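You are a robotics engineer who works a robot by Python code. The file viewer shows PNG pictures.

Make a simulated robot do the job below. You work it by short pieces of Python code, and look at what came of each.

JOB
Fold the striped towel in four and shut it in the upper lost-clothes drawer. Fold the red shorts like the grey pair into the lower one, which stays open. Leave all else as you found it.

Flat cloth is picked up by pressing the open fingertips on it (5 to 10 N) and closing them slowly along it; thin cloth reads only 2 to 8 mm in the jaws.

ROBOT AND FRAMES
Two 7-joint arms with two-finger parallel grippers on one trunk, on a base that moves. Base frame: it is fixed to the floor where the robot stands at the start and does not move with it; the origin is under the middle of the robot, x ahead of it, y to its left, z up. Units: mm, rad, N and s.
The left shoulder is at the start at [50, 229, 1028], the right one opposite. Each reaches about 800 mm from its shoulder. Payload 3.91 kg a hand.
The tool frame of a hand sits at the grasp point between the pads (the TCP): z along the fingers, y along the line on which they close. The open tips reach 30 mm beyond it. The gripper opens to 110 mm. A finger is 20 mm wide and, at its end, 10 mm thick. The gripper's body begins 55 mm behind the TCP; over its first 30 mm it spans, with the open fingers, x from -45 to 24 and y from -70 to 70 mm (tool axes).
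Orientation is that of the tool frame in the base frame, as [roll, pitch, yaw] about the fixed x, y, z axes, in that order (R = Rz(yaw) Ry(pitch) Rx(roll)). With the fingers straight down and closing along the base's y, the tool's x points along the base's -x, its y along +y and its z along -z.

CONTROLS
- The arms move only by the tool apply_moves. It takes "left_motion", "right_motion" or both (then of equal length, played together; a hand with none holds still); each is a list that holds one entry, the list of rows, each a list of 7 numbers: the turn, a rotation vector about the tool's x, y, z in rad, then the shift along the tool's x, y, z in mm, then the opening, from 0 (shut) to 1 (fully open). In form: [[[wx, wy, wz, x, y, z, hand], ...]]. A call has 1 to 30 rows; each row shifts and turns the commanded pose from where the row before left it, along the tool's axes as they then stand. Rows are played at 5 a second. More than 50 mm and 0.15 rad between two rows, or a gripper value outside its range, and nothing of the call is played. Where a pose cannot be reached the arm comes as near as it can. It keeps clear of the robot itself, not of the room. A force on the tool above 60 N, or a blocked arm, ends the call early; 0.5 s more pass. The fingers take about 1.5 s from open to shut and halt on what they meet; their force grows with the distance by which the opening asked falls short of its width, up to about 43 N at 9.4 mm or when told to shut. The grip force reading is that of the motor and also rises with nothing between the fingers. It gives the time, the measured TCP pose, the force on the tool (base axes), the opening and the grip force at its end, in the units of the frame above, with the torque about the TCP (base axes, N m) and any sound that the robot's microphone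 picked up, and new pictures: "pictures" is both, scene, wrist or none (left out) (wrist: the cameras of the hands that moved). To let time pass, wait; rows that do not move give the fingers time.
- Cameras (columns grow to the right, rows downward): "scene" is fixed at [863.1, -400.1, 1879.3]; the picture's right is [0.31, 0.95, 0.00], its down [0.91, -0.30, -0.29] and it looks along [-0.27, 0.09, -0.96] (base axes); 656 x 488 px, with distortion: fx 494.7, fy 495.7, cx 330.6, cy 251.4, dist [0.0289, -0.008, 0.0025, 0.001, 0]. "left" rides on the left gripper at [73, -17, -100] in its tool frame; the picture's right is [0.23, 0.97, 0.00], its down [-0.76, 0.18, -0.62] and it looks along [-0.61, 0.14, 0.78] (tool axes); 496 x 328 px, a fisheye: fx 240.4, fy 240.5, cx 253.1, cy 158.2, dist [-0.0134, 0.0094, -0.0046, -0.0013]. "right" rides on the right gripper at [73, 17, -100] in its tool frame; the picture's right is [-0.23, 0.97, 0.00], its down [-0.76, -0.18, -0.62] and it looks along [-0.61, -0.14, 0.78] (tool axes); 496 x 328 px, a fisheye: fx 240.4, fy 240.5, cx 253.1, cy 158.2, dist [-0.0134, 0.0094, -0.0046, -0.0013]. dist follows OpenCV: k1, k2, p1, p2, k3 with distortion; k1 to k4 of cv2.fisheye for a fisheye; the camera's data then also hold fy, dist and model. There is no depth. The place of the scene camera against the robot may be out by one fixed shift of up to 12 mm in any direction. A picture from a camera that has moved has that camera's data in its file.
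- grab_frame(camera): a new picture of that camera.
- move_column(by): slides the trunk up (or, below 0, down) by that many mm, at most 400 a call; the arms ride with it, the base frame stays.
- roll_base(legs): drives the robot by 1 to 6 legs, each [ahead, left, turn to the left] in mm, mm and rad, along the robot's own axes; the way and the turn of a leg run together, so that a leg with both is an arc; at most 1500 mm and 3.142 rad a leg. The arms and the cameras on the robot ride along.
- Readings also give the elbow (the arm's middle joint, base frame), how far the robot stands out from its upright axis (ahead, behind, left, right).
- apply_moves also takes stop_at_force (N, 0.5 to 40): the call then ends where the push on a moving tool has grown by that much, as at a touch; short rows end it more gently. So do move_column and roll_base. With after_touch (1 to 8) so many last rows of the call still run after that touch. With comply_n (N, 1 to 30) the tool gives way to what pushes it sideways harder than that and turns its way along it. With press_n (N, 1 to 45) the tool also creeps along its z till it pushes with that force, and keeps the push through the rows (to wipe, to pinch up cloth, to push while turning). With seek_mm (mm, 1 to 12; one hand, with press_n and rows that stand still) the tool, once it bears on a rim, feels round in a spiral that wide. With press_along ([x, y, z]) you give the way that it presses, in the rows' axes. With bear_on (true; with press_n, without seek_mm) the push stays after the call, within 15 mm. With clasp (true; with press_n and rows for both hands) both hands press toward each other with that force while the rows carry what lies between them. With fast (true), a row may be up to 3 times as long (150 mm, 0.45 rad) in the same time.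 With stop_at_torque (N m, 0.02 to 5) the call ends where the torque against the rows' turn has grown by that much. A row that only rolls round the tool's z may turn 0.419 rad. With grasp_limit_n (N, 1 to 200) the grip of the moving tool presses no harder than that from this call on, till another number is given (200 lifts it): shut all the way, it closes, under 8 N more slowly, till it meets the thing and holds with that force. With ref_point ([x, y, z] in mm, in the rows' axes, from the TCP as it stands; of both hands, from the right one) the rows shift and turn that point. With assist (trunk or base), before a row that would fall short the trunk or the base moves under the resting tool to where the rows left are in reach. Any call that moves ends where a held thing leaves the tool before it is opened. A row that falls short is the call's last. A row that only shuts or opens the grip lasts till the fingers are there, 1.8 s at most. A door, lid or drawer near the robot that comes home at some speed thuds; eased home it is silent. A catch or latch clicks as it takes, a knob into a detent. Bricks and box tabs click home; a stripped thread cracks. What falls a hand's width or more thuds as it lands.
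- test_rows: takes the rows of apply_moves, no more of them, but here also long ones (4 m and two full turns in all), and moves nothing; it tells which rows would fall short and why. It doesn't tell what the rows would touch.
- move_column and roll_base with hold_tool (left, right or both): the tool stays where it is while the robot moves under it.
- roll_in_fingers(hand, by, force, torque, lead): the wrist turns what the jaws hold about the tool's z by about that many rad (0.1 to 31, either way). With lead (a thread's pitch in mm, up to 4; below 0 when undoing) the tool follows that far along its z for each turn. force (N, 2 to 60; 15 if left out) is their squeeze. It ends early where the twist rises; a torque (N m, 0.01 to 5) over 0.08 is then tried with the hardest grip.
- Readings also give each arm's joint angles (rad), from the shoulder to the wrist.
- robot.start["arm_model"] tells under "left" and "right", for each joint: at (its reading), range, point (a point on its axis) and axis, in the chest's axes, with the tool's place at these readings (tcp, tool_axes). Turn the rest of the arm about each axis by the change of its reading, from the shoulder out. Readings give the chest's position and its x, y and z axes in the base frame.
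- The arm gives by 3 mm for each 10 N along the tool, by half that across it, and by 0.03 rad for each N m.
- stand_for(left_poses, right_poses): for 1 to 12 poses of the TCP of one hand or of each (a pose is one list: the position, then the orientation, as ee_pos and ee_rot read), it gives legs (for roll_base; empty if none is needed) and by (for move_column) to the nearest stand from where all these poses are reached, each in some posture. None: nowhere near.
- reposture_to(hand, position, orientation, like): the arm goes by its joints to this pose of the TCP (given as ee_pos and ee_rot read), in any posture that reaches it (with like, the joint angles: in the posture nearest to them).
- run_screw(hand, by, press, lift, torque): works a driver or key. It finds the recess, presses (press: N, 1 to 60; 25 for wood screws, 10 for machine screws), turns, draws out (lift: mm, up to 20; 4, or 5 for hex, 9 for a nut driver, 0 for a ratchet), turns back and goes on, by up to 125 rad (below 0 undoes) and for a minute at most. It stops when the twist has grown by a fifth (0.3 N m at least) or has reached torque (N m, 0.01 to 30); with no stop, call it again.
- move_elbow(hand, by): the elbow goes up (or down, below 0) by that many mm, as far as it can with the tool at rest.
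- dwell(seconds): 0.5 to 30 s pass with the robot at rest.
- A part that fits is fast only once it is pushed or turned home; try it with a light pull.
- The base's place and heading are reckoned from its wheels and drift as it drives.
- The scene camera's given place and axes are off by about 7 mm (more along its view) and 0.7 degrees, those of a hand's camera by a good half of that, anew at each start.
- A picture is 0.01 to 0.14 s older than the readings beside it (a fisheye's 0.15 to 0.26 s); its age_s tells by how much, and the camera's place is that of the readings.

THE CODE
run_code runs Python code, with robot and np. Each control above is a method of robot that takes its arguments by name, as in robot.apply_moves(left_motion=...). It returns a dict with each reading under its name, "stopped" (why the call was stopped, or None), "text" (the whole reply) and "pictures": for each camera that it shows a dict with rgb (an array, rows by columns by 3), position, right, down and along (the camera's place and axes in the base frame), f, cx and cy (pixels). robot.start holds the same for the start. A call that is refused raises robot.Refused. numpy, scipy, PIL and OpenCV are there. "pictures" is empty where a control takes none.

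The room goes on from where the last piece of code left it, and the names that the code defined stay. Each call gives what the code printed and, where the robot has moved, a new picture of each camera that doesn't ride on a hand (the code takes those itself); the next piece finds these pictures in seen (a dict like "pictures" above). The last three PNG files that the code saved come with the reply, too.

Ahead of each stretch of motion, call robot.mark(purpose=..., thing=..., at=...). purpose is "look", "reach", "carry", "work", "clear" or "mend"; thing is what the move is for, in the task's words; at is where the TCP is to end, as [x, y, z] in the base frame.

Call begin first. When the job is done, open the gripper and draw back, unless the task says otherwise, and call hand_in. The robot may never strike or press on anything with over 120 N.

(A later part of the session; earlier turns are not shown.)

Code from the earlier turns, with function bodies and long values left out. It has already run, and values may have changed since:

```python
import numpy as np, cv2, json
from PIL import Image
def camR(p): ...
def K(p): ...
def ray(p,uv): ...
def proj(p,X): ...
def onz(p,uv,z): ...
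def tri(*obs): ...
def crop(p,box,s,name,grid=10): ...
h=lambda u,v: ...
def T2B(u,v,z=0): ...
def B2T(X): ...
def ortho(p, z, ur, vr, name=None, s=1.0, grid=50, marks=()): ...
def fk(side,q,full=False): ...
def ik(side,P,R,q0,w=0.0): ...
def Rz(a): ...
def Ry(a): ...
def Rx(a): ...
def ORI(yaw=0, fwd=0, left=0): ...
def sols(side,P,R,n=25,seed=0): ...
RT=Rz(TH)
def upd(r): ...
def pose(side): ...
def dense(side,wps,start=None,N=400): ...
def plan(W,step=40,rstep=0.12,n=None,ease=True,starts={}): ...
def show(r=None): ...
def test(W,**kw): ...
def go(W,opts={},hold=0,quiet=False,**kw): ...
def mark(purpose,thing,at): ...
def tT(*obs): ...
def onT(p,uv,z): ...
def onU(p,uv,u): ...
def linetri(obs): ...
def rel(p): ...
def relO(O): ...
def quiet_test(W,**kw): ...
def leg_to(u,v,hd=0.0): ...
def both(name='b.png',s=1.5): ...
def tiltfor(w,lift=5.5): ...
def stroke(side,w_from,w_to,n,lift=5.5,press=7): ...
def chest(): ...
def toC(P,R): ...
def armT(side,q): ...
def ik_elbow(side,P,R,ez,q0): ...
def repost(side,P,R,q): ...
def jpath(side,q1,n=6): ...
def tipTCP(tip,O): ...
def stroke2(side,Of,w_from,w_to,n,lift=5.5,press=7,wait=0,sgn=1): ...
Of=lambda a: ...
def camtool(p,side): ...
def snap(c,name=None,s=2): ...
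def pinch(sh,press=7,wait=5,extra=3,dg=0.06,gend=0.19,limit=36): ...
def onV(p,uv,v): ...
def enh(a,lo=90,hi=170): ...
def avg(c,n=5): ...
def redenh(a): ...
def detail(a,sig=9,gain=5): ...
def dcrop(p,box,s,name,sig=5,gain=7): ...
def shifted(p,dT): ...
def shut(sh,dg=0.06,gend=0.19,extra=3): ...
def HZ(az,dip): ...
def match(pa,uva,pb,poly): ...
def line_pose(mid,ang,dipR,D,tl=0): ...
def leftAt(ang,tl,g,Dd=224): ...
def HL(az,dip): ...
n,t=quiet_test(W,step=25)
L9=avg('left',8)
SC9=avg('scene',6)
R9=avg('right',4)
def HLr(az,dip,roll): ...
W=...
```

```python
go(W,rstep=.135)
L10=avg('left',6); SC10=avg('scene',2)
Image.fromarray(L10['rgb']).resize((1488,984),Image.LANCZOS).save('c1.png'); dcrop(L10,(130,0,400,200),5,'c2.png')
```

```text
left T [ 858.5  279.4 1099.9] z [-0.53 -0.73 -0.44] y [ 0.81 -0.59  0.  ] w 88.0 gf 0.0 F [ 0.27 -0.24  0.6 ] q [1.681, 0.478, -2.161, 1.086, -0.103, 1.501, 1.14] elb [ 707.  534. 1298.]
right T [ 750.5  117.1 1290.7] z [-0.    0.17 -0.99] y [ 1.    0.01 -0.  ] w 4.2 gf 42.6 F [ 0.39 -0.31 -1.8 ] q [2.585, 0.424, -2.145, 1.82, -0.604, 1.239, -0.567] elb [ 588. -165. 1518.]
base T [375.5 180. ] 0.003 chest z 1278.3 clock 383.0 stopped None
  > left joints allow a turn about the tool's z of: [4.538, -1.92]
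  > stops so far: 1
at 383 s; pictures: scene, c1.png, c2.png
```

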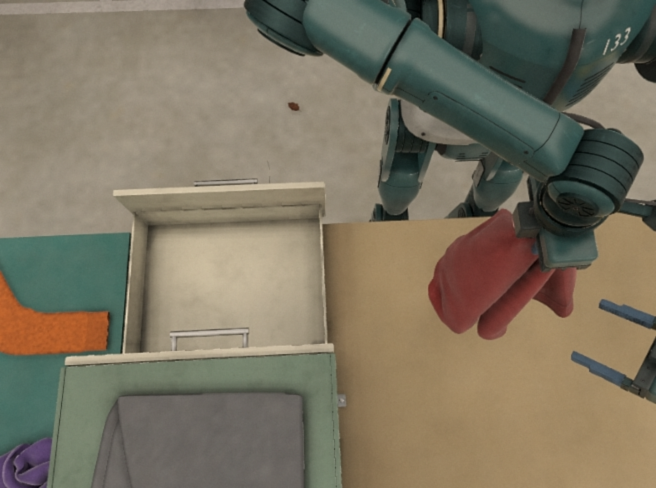

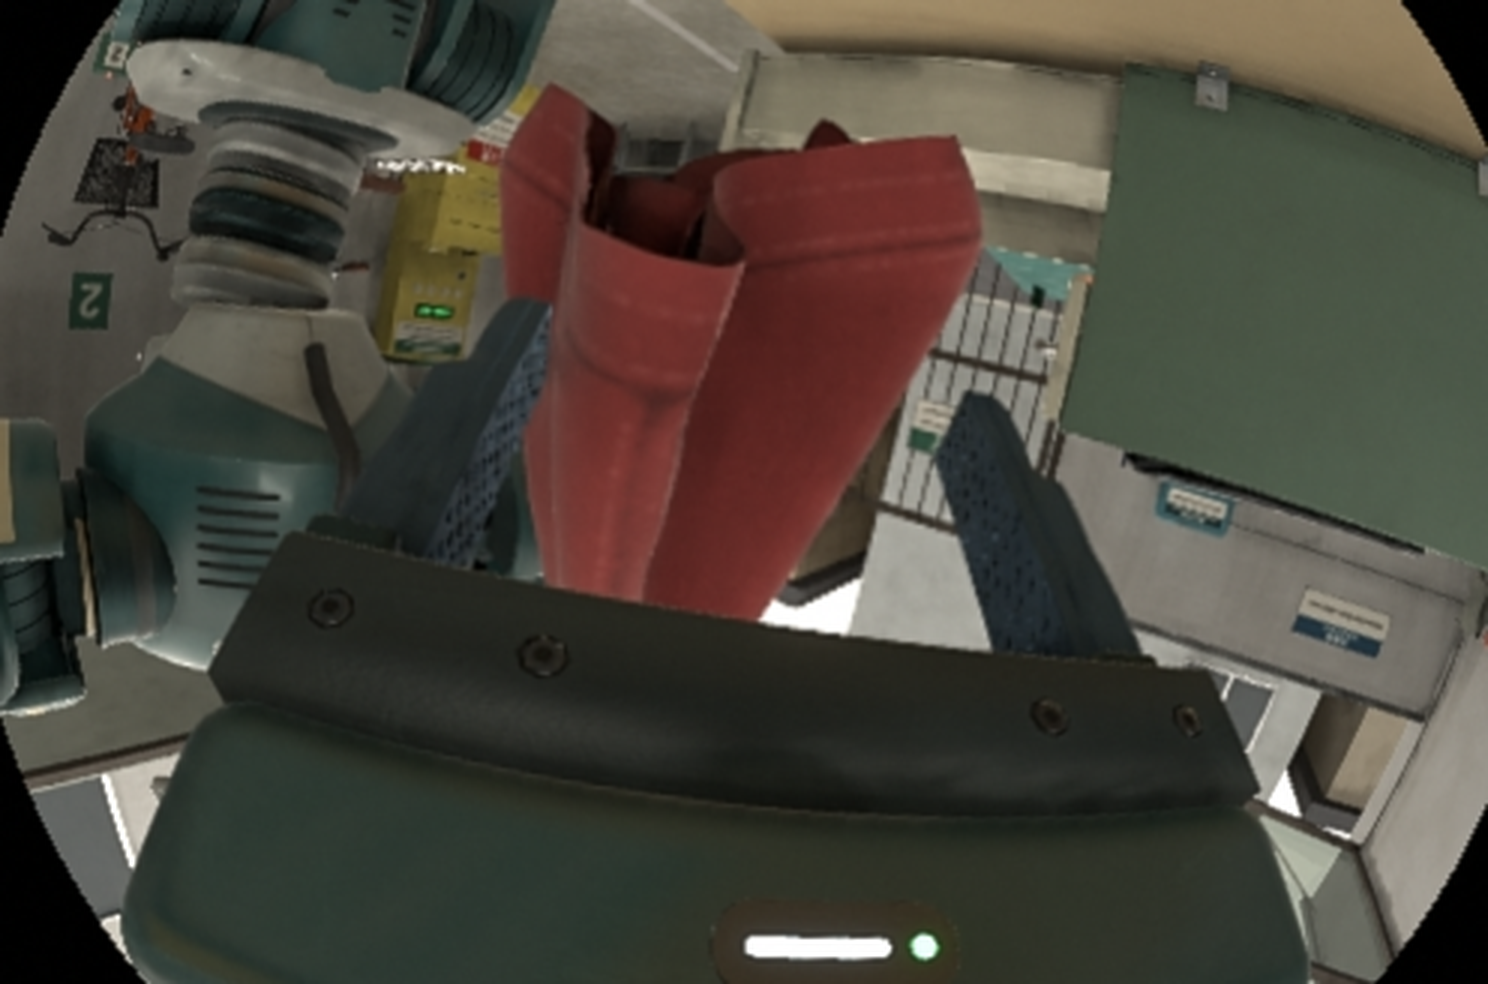

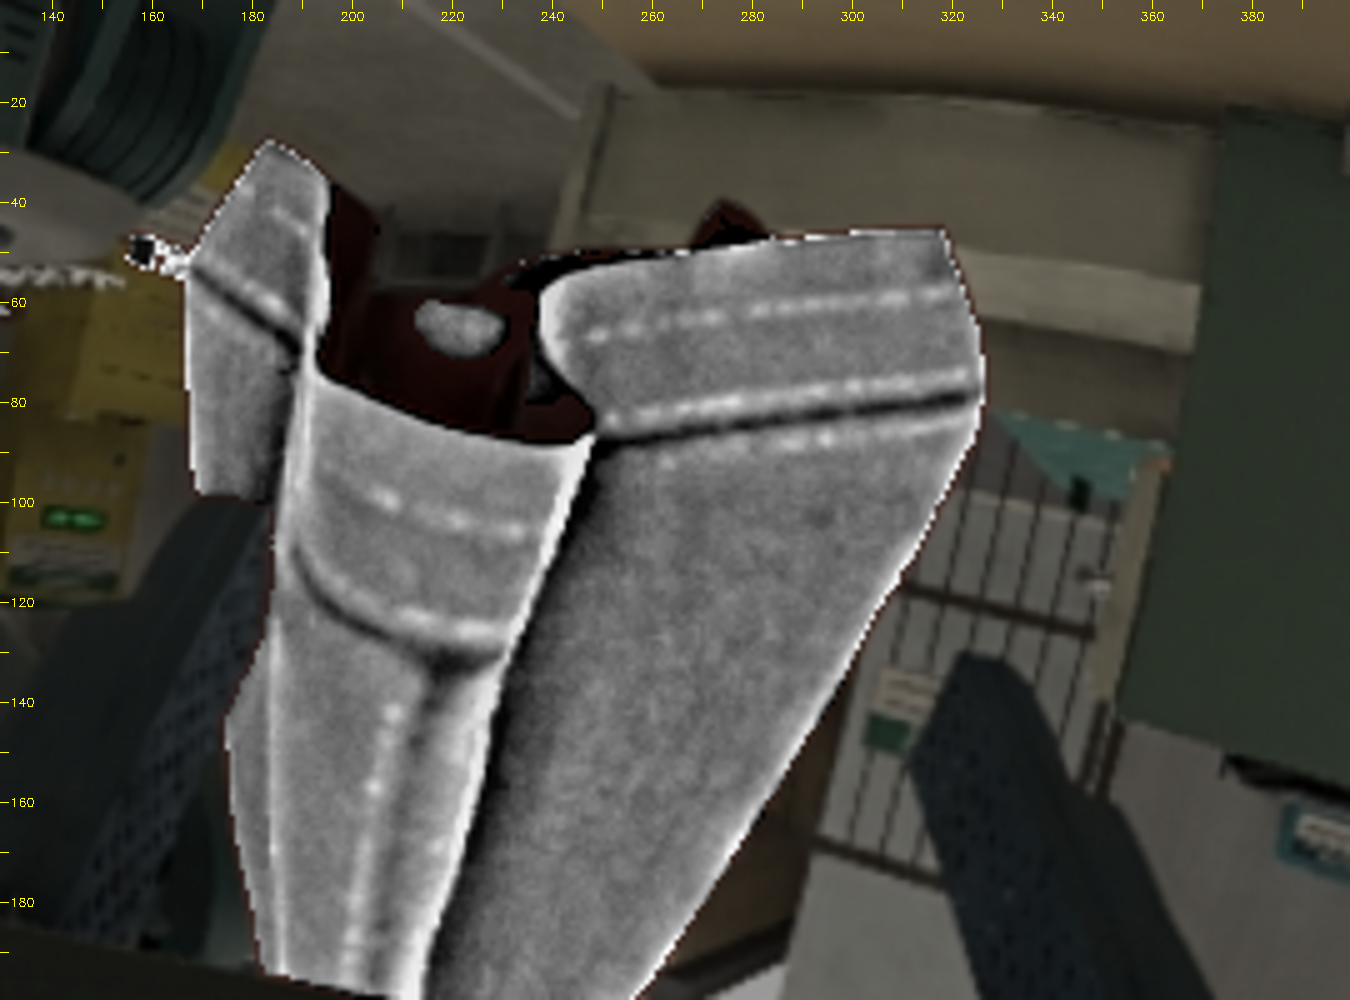

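```python
q=dict(L10); q['rgb']=np.clip((L10['rgb']/255.)**.5*300-30,0,255).astype(np.uint8); crop(q,(160,20,335,140),8,'c1.png')
J,e=tT((L10,(219,131)),(L9,(266,26))); print('junction',J,e)
E,e=tT((L10,(247,87)),(L9,(238.5,56))); print('edge',E,e)
N,e=tT((L10,(184,28)),(L9,(335,127))); print('near corner',N,e)
F,e=tT((L10,(318,45.5)),(L9,(231.5,77))); print('far fold',F,e)
print('bump',tT((L10,(274,39.5)),(L9,(279,88))))
def ray(p,uv):
    a=B2T(p['position']); best=None
    for dz in (-100,100):
        X=onz(p,uv,p['position'][2]+dz)
        if np.dot(np.array(X)-p['position'],p['along'])>0: d=B2T(X)-a; return a,d/np.linalg.norm(d)
PR,RR=pose('right'); C=PR+RR@np.array([10,0,0])
a,d=ray(L10,(220,58))
for t in range(120,300,20): X=a+d*t; print(t,X.round(0),'dist from crotch',round(np.linalg.norm(X-C)),'tool',(pose('left')[1].T@(X-pose('left')[0])).round(0))
a,d=ray(L10,(230,86.5))
for t in range(130,190,10): X=a+d*t; print('front',t,X.round(0),round(np.linalg.norm(X-C)),(pose('left')[1].T@(X-pose('left')[0])).round(0))
```

```text
junction [ 800.   236.5 1096.5] [1.0, 1.0]
edge [ 819.2  239.8 1058.6] [1.7, 1.7]
near corner [675.4 192.6 985.5] [3.6, 3.6]
far fold [837.8 158.9 992.1] [4.4, 4.4]
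bump (array([764.8, 118.7, 976.2]), [3.7, 3.7])
Traceback (most recent call last):
  File "code148", line 11, in ray
    X=onz(p,uv,p['position'][2]+dz)
  File "code2", line 35, in onz
    d=ray(p,uv); t=(z-p['position'][2])/d[:,2]
  File "code148", line 9, in ray
    a=B2T(p['position']); best=None
  File "code3", line 14, in B2T
    return np.stack([c*X[...,0]+s_*X[...,1],-s_*X[...,0]+c*X[...,1],X[...,2]],-1)
           ~~~~~~~~^^^^^^^^^^^^^^^^^^^^^^^^^^^^^^^^^^^^^^^^^^^^^^^^^^^^^^^^^^^^^^
RecursionError: maximum recursion depth exceeded
at 383 s; pictures: c1.png
```

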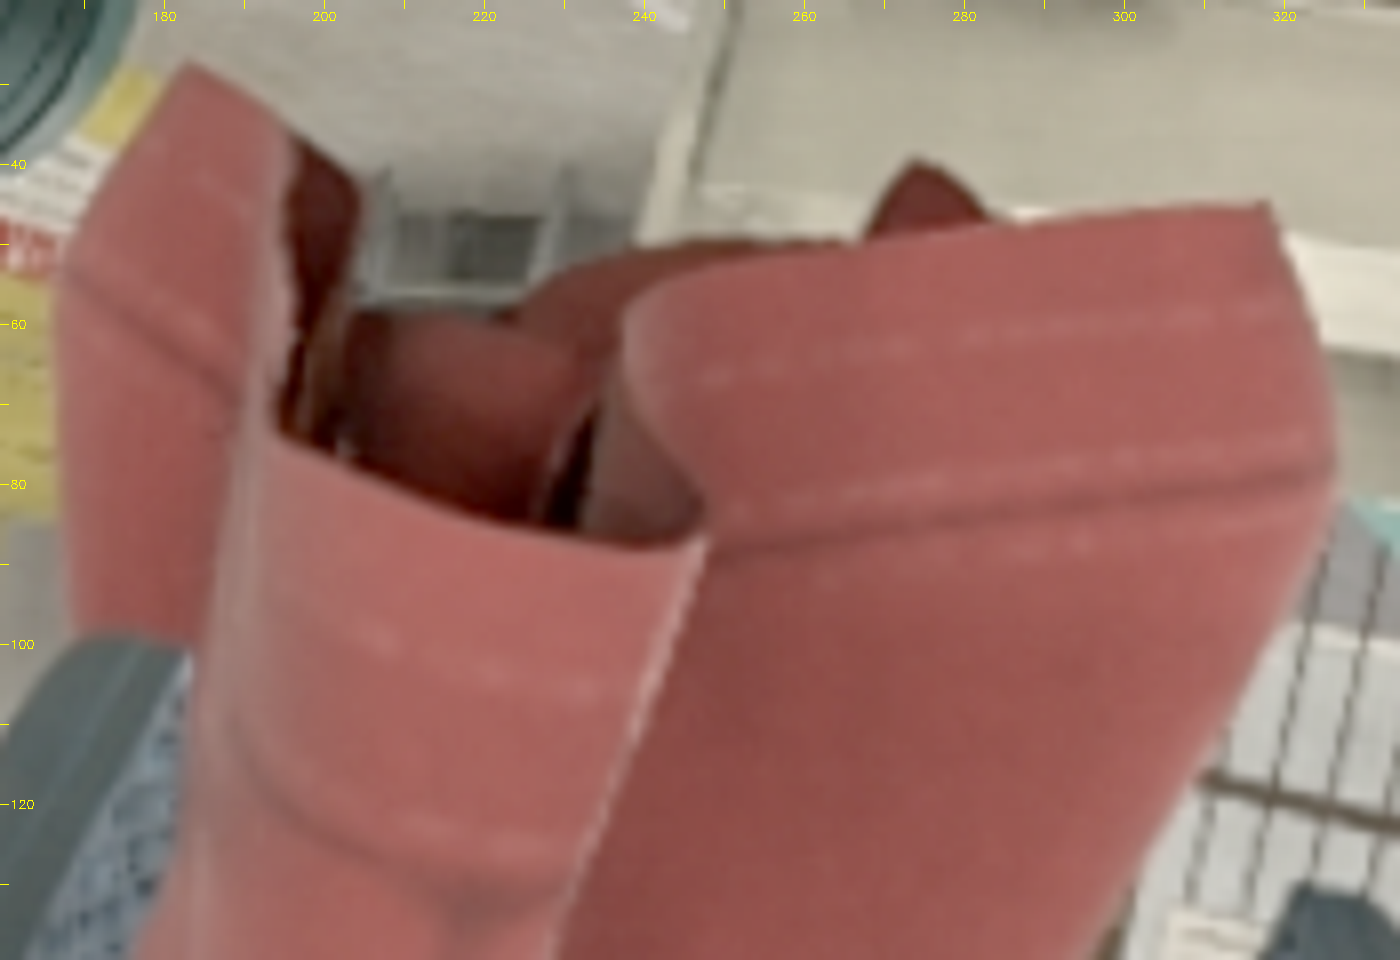

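```python
import linecache,ast
src=''.join(linecache.getlines('code2'))
for node in ast.parse(src).body:
    if isinstance(node,ast.FunctionDef) and node.name=='ray':
        seg=ast.get_source_segment(src,node); print(seg); exec(seg)
def rayT(p,uv):
    d=np.array(ray(p,uv)).reshape(-1,3)[0]; d=B2T(d); return B2T(p['position']),d/np.linalg.norm(d)
PR,RR=pose('right'); C=PR+RR@np.array([10,0,0])
a,d=rayT(L10,(220,58))
for t in range(160,340,20): X=a+d*t; print(t,X.round(0),'dist from crotch',round(np.linalg.norm(X-C)),'tool',(pose('left')[1].T@(X-pose('left')[0])).round(0))
a,d=rayT(L10,(230,86.5))
for t in range(140,200,10): X=a+d*t; print('front',t,X.round(0),round(np.linalg.norm(X-C)),(pose('left')[1].T@(X-pose('left')[0])).round(0))
print(tT((L10,(219,131)),(L9,(266,26))))
```

```text
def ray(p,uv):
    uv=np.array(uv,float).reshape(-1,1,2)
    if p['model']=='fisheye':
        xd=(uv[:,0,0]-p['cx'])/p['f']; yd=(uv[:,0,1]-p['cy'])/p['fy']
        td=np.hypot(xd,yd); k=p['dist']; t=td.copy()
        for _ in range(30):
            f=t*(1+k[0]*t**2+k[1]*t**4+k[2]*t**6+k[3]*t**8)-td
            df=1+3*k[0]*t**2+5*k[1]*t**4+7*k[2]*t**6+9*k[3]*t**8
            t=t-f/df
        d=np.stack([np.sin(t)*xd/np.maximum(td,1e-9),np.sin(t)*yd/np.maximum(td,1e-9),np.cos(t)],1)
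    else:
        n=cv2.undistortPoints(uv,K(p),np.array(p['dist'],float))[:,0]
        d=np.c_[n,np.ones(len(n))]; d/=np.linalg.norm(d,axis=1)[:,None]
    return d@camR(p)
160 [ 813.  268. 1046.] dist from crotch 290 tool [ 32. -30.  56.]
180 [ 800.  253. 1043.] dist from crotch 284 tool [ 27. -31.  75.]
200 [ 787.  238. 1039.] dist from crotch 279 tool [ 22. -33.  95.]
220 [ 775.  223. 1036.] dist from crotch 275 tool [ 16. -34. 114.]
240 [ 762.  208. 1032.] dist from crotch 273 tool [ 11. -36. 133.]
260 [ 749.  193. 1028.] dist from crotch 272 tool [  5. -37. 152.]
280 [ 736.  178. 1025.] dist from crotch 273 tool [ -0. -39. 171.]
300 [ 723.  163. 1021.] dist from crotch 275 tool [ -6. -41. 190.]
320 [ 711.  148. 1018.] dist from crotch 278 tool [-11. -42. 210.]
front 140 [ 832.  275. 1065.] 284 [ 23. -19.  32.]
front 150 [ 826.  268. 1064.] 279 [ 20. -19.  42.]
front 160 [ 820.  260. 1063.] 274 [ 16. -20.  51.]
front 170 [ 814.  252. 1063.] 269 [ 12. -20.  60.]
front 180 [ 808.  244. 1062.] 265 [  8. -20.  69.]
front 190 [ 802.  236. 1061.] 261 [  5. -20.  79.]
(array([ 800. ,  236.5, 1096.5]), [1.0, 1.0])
at 383 s; pictures: none, as the robot has not moved
```

```python
P,R=pose('left'); print(R.round(2))
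OG=HLr(-40,22,180)
T=np.array([809,245,1076.])-OG@np.array([0,0,22.])
W={'left':[(T,OG,.8)]}
n,t=quiet_test(W,step=20); print(n,t,T)
if 'every row' in t:
    go(W,step=20)
    L11=avg('left',6)
    q=dict(L11); q['rgb']=np.clip((L11['rgb']/255.)**.5*300-30,0,255).astype(np.uint8); crop(q,(150,10,390,190),6,'c1.png')
```

```text
[[ 0.26  0.81 -0.53]
 [ 0.35 -0.59 -0.73]
 [-0.9   0.   -0.44]]
4 every row is in reach [ 822.11  260.63 1084.24]
left T [ 821.9  260.1 1085. ] z [-0.6  -0.71 -0.37] y [ 0.77 -0.64 -0.  ] w 88.0 gf 0.1 F [-0.24 -0.27  0.8 ] q [1.642, 0.496, -2.142, 1.211, -0.099, 1.456, 1.11] elb [ 706.  539. 1288.]
right T [ 750.7  117.  1290.7] z [-0.    0.17 -0.99] y [ 1.    0.01 -0.  ] w 4.2 gf 43.1 F [ 0.42 -0.4  -1.8 ] q [2.585, 0.426, -2.145, 1.82, -0.604, 1.239, -0.567] elb [ 588. -165. 1518.]
base T [375.5 180. ] 0.003 chest z 1278.3 clock 384.3 stopped None
  > left joints allow a turn about the tool's z of: [4.538, -2.094]
  > stops so far: 1
at 384 s; pictures: scene, c1.png
```

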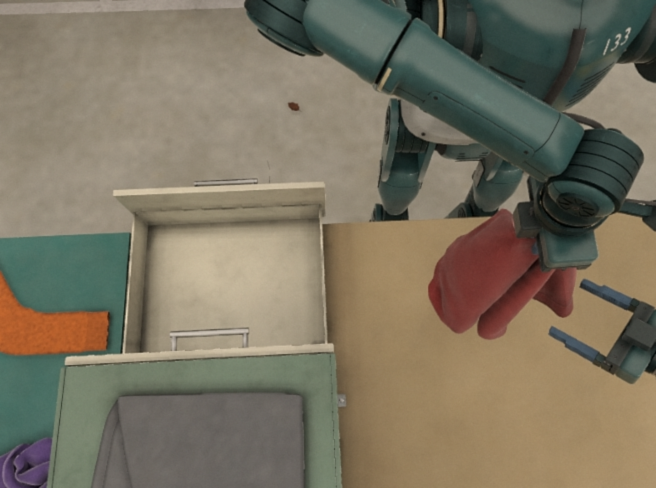

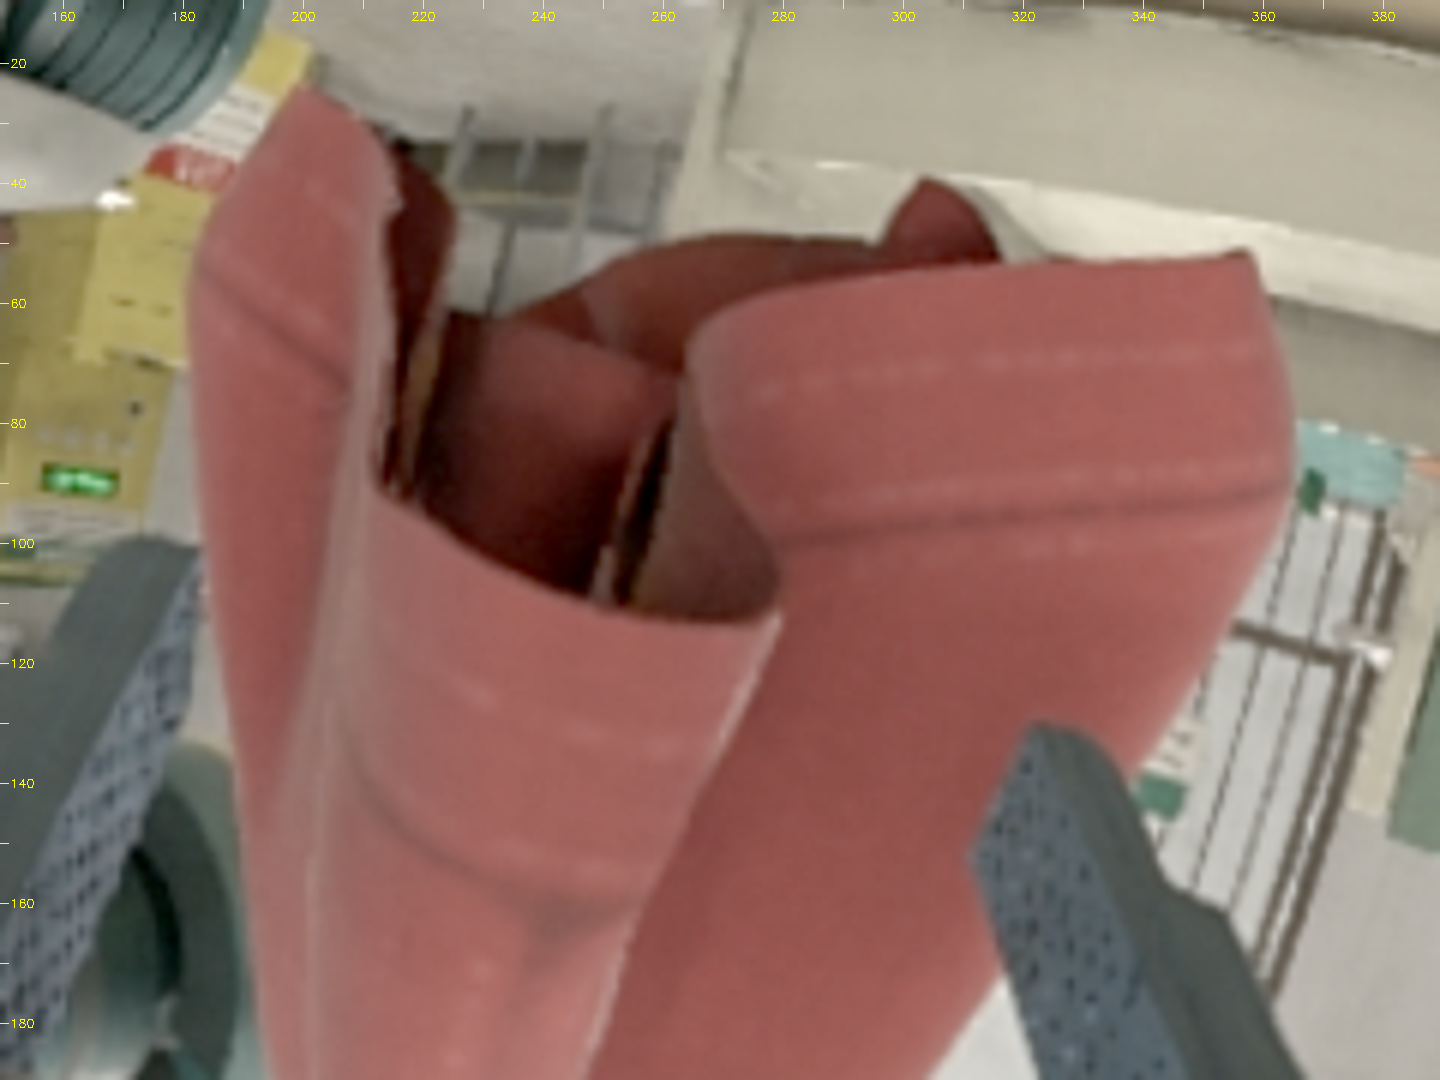

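```python
P,R=pose('left')
for nm,a,b in [('front edge',(248,86.5),(279.5,112)),('junction',(219,131),(243,162)),('back right',(233.5,65),(262,72)),('back left',(203.5,58.5),(224,61)),('near corner',(183.5,27.5),(200,24)),('far fold',(318,45),(357.5,51.5)),('bump',(274,39.5),(304,39.5)),('S',(237.5,60),(263.5,68))]:
    X,e=tT((L10,a),(L11,b)); print(nm,X,e,'tool',(R.T@(X-P)).round(0))
```

```text
front edge [ 818.8  237.3 1059.7] [0.5, 0.5] tool [16. 12. 27.]
junction [ 801.1  237.4 1097.3] [0.1, 0.1] tool [-23.  -1.  24.]
back right [ 768.8  191.9 1034.4] [1.1, 1.1] tool [15.  3. 99.]
back left [ 714.2  181.  1027. ] [0.3, 0.3] tool [  6. -32. 142.]
near corner [682.4 196.7 990.2] [0.2, 0.2] tool [ 37. -66. 163.]
far fold [833.5 140.9 990. ] [0.3, 0.3] tool [ 57.  85. 113.]
bump [764.8 115.7 979.1] [0.3, 0.3] tool [ 44.  49. 176.]
S [ 773.3  195.4 1030.4] [0.5, 0.5] tool [21.  4. 95.]
at 384 s; pictures: none, as the robot has not moved
```

```python
W={'left':[((850,310,1095),HLr(-30,20,180),.8),((830,380,1070),HLr(-5,5,180),.7),((790,370,1045),HLr(12,-12,180),.6),((782,350,1040),HLr(18,-18,180),.6)],
   'right':[((751,117,1295),HZ(-3,81),0),((758,112,1315),HZ(-30,85),0),((765,108,1340),HZ(-65,88),0),((770,105,1355),HZ(-90,90),0)]}
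n,t=quiet_test(W,rstep=.1); print(n,t)
if 'every row' in t:
    mark('reach','red shorts',(845,175,1070))
    go(W,rstep=.1,hold=5)
    L12=avg('left',2); SC12=avg('scene',2); R12=snap('right')
    Image.fromarray(L12['rgb']).resize((1488,984),Image.LANCZOS).save('c1.png'); Image.fromarray(R12['rgb']).resize((992,656),Image.LANCZOS).save('c2.png'); crop(SC12,(420,150,656,400),4,'c3.png')
```

```text
21 every row is in reach
left T [ 781.8  351.  1039.9] z [ 0.3  -0.9   0.31] y [0.95 0.31 0.  ] w 64.9 gf 0.0 F [-0.16 -0.56  0.3 ] q [1.052, 1.068, -1.918, 1.674, 0.681, 1.126, 0.347] elb [ 566.  668. 1190.]
right T [ 770.1  103.8 1354.8] z [-0.    0.01 -1.  ] y [ 0.   -1.   -0.01] w 4.1 gf 42.4 F [ 0.08 -0.29 -2.1 ] q [2.616, 0.319, -2.114, 1.555, -0.6, 1.553, 0.937] elb [ 584. -134. 1532.]
base T [375.5 180. ] 0.003 chest z 1278.4 clock 389.5 stopped None
  > left joints allow a turn about the tool's z of: [4.712, -2.793]
  > right joints allow a turn about the tool's z of: [2.269, -4.189]
  > stops so far: 1
at 391 s; pictures: scene, c1.png, c2.png, c3.png
```

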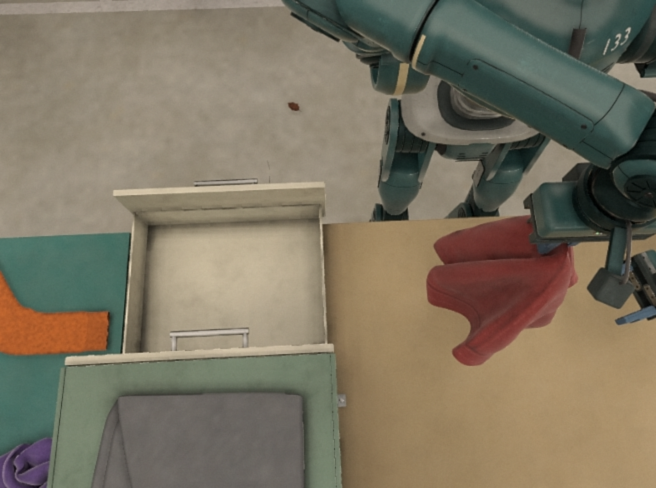

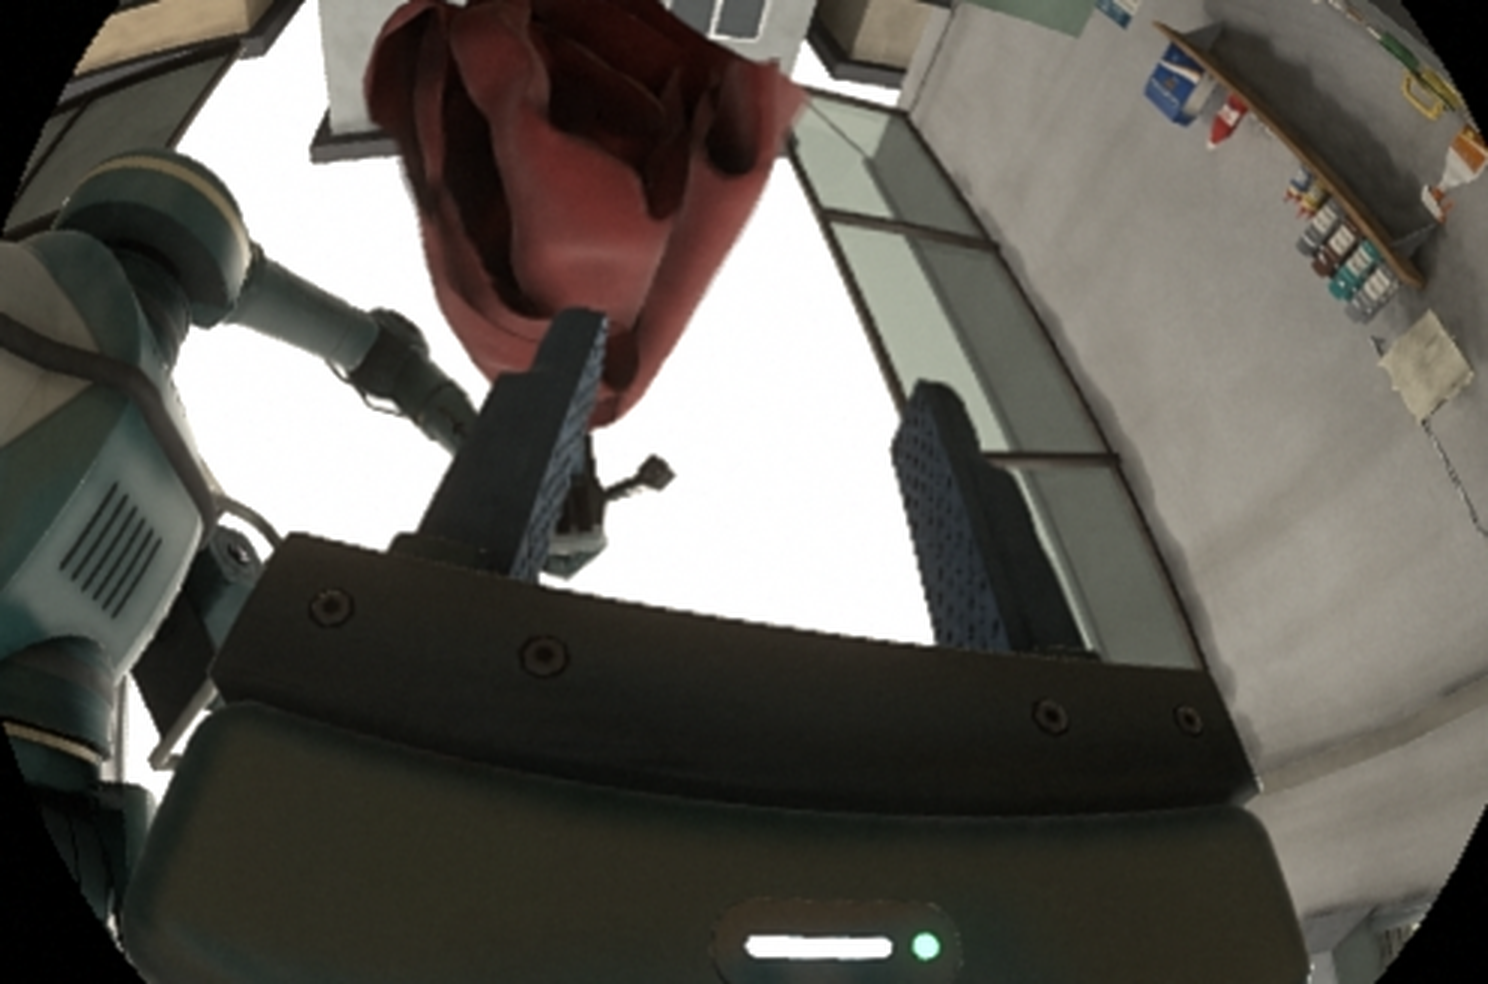

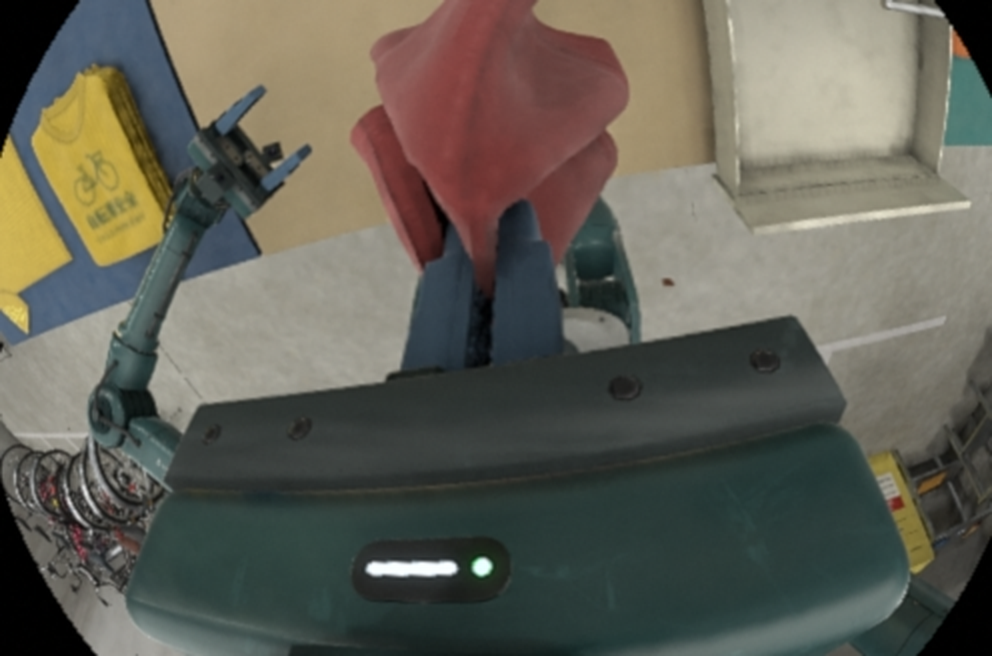

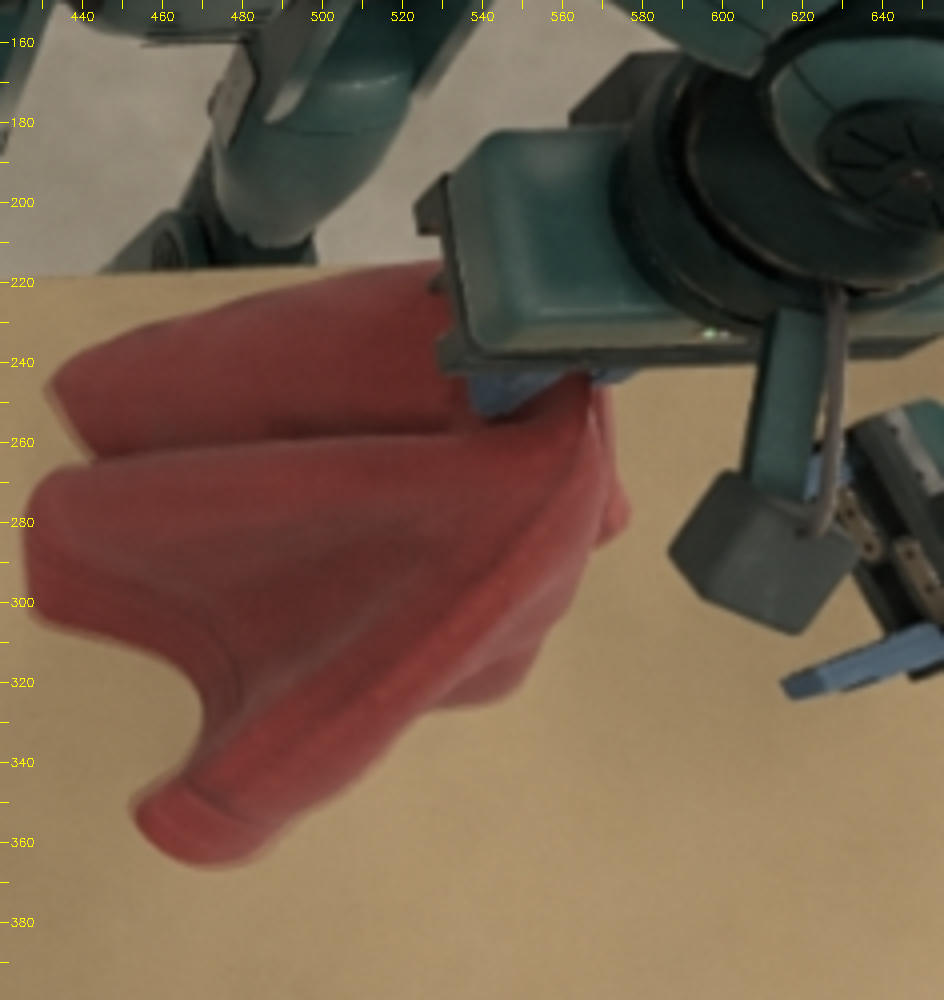

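```python
r=upd(robot.dwell(seconds=2))
L12=avg('left',4); SC12=avg('scene',3); R12=avg('right',2)
q=dict(L12); q['rgb']=np.clip((L12['rgb']/255.)**.55*320-30,0,255).astype(np.uint8); crop(q,(110,0,290,150),8,'c1.png')
dcrop(SC12,(480,230,600,350),8,'c3.png',sig=3)
PR,RR=pose('right')
# predicted from the rigid turn
def moved(X):
    d=np.array(X,float)-np.array([750.6,122,1261]); d=Rz(np.radians(-90))@d; return PR+RR@np.array([0,0,30.])+d
for nm,X in [('near corner',(682,197,990)),('mid',(815,243,1060)),('far fold',(834,141,990))]:
    Y=moved(X); print(nm,Y.round(0),proj(L12,(RT@Y)[None]).round(0),proj(SC12,(RT@Y)[None]).round(0))
```

```text
near corner [ 845.  173. 1054.] [[266.  27.]] [[529. 332.]]
mid [ 891.   40. 1124.] [[260.  29.]] [[463. 361.]]
far fold [ 789.   21. 1054.] [[205. -16.]] [[433. 303.]]
at 393 s; pictures: scene, c1.png, c3.png
```

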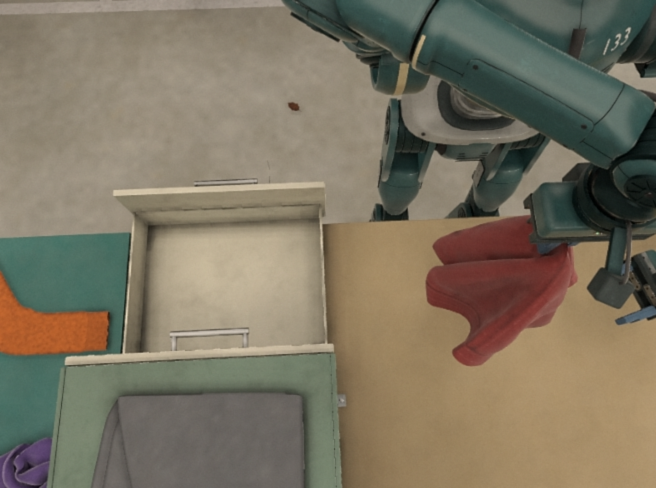

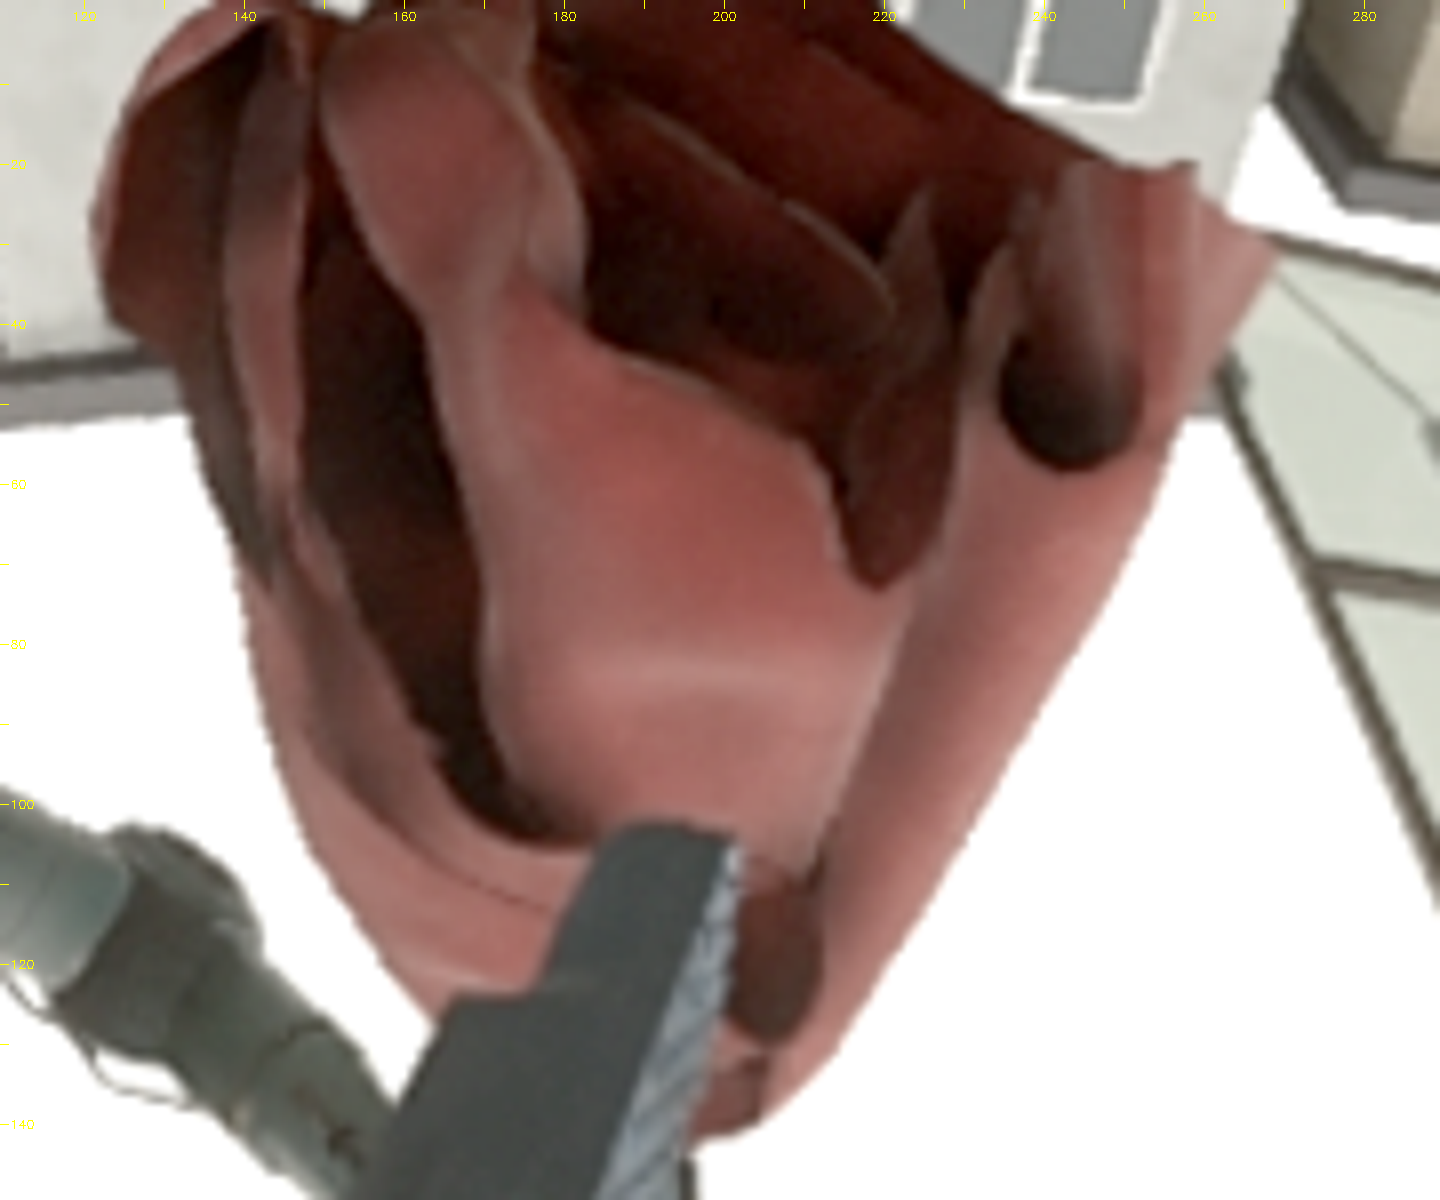

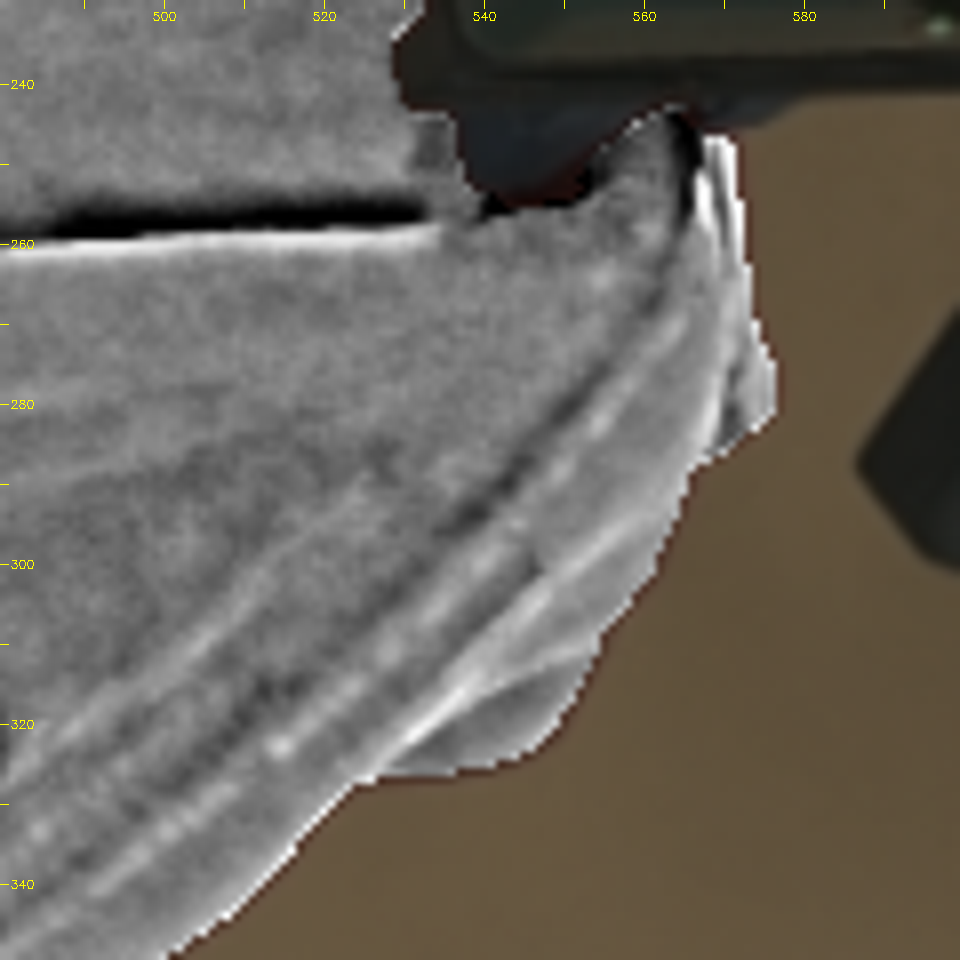

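```python
print(match(L12,(243,58),SC12,[(526,326),(540,325),(548,321),(553,312),(557,306)]))
print(match(L12,(259,20),SC12,[(520,327),(540,325),(548,321),(553,312)]))
a,d=rayT(L12,(243,58))
for t in range(220,340,20): print(t,(a+d*t).round(0))
```

```text
(array([ 814.1,  209.9, 1075. ]), [0.0, 0.0], (np.float64(554.0), np.float64(310.5)))
(array([ 834.1,  174.3, 1045.5]), [0.0, 0.0], (np.float64(527.2), np.float64(326.3)))
220 [ 805.  236. 1057.]
240 [ 810.  220. 1068.]
260 [ 816.  205. 1079.]
280 [ 822.  189. 1089.]
300 [ 827.  173. 1100.]
320 [ 833.  157. 1111.]
at 393 s; pictures: none, as the robot has not moved
```

```python
OG=HLr(22,-12,180)
G=np.array([812,201,1089.])
W={'left':[(G-OG@np.array([0,0,80.])+[0,0,-5],OG,.5),(G-OG@np.array([0,0,32.]),OG,.45)]}
n,t=quiet_test(W,step=25); print(n,t)
if 'every row' in t:
    go(W,step=25)
    L13=avg('left',3); SC13=avg('scene',2)
    q=dict(L13); q['rgb']=np.clip((L13['rgb']/255.)**.6*320-30,0,255).astype(np.uint8); crop(q,(110,0,350,200),6,'c1.png'); crop(SC13,(480,230,640,370),6,'c3.png')
```

```text
7 every row is in reach
left T [ 800.3  229.4 1082. ] z [ 0.36 -0.91  0.21] y [0.93 0.37 0.  ] w 50.5 gf 0.0 F [-0.2  -0.78  0.2 ] q [1.073, 0.913, -1.766, 1.906, 0.965, 0.637, 0.079] elb [ 603.  639. 1176.]
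right T [ 770.1  103.9 1354.8] z [-0.    0.01 -1.  ] y [ 0.   -1.   -0.01] w 4.1 gf 43.1 F [ 0.03 -0.1  -2.  ] q [2.616, 0.319, -2.114, 1.553, -0.599, 1.555, 0.937] elb [ 584. -134. 1532.]
base T [375.5 180. ] 0.003 chest z 1277.7 clock 394.8 stopped None
  > left joints allow a turn about the tool's z of: [4.712, -3.142]
  > stops so far: 1
at 395 s; pictures: scene, c1.png, c3.png
```

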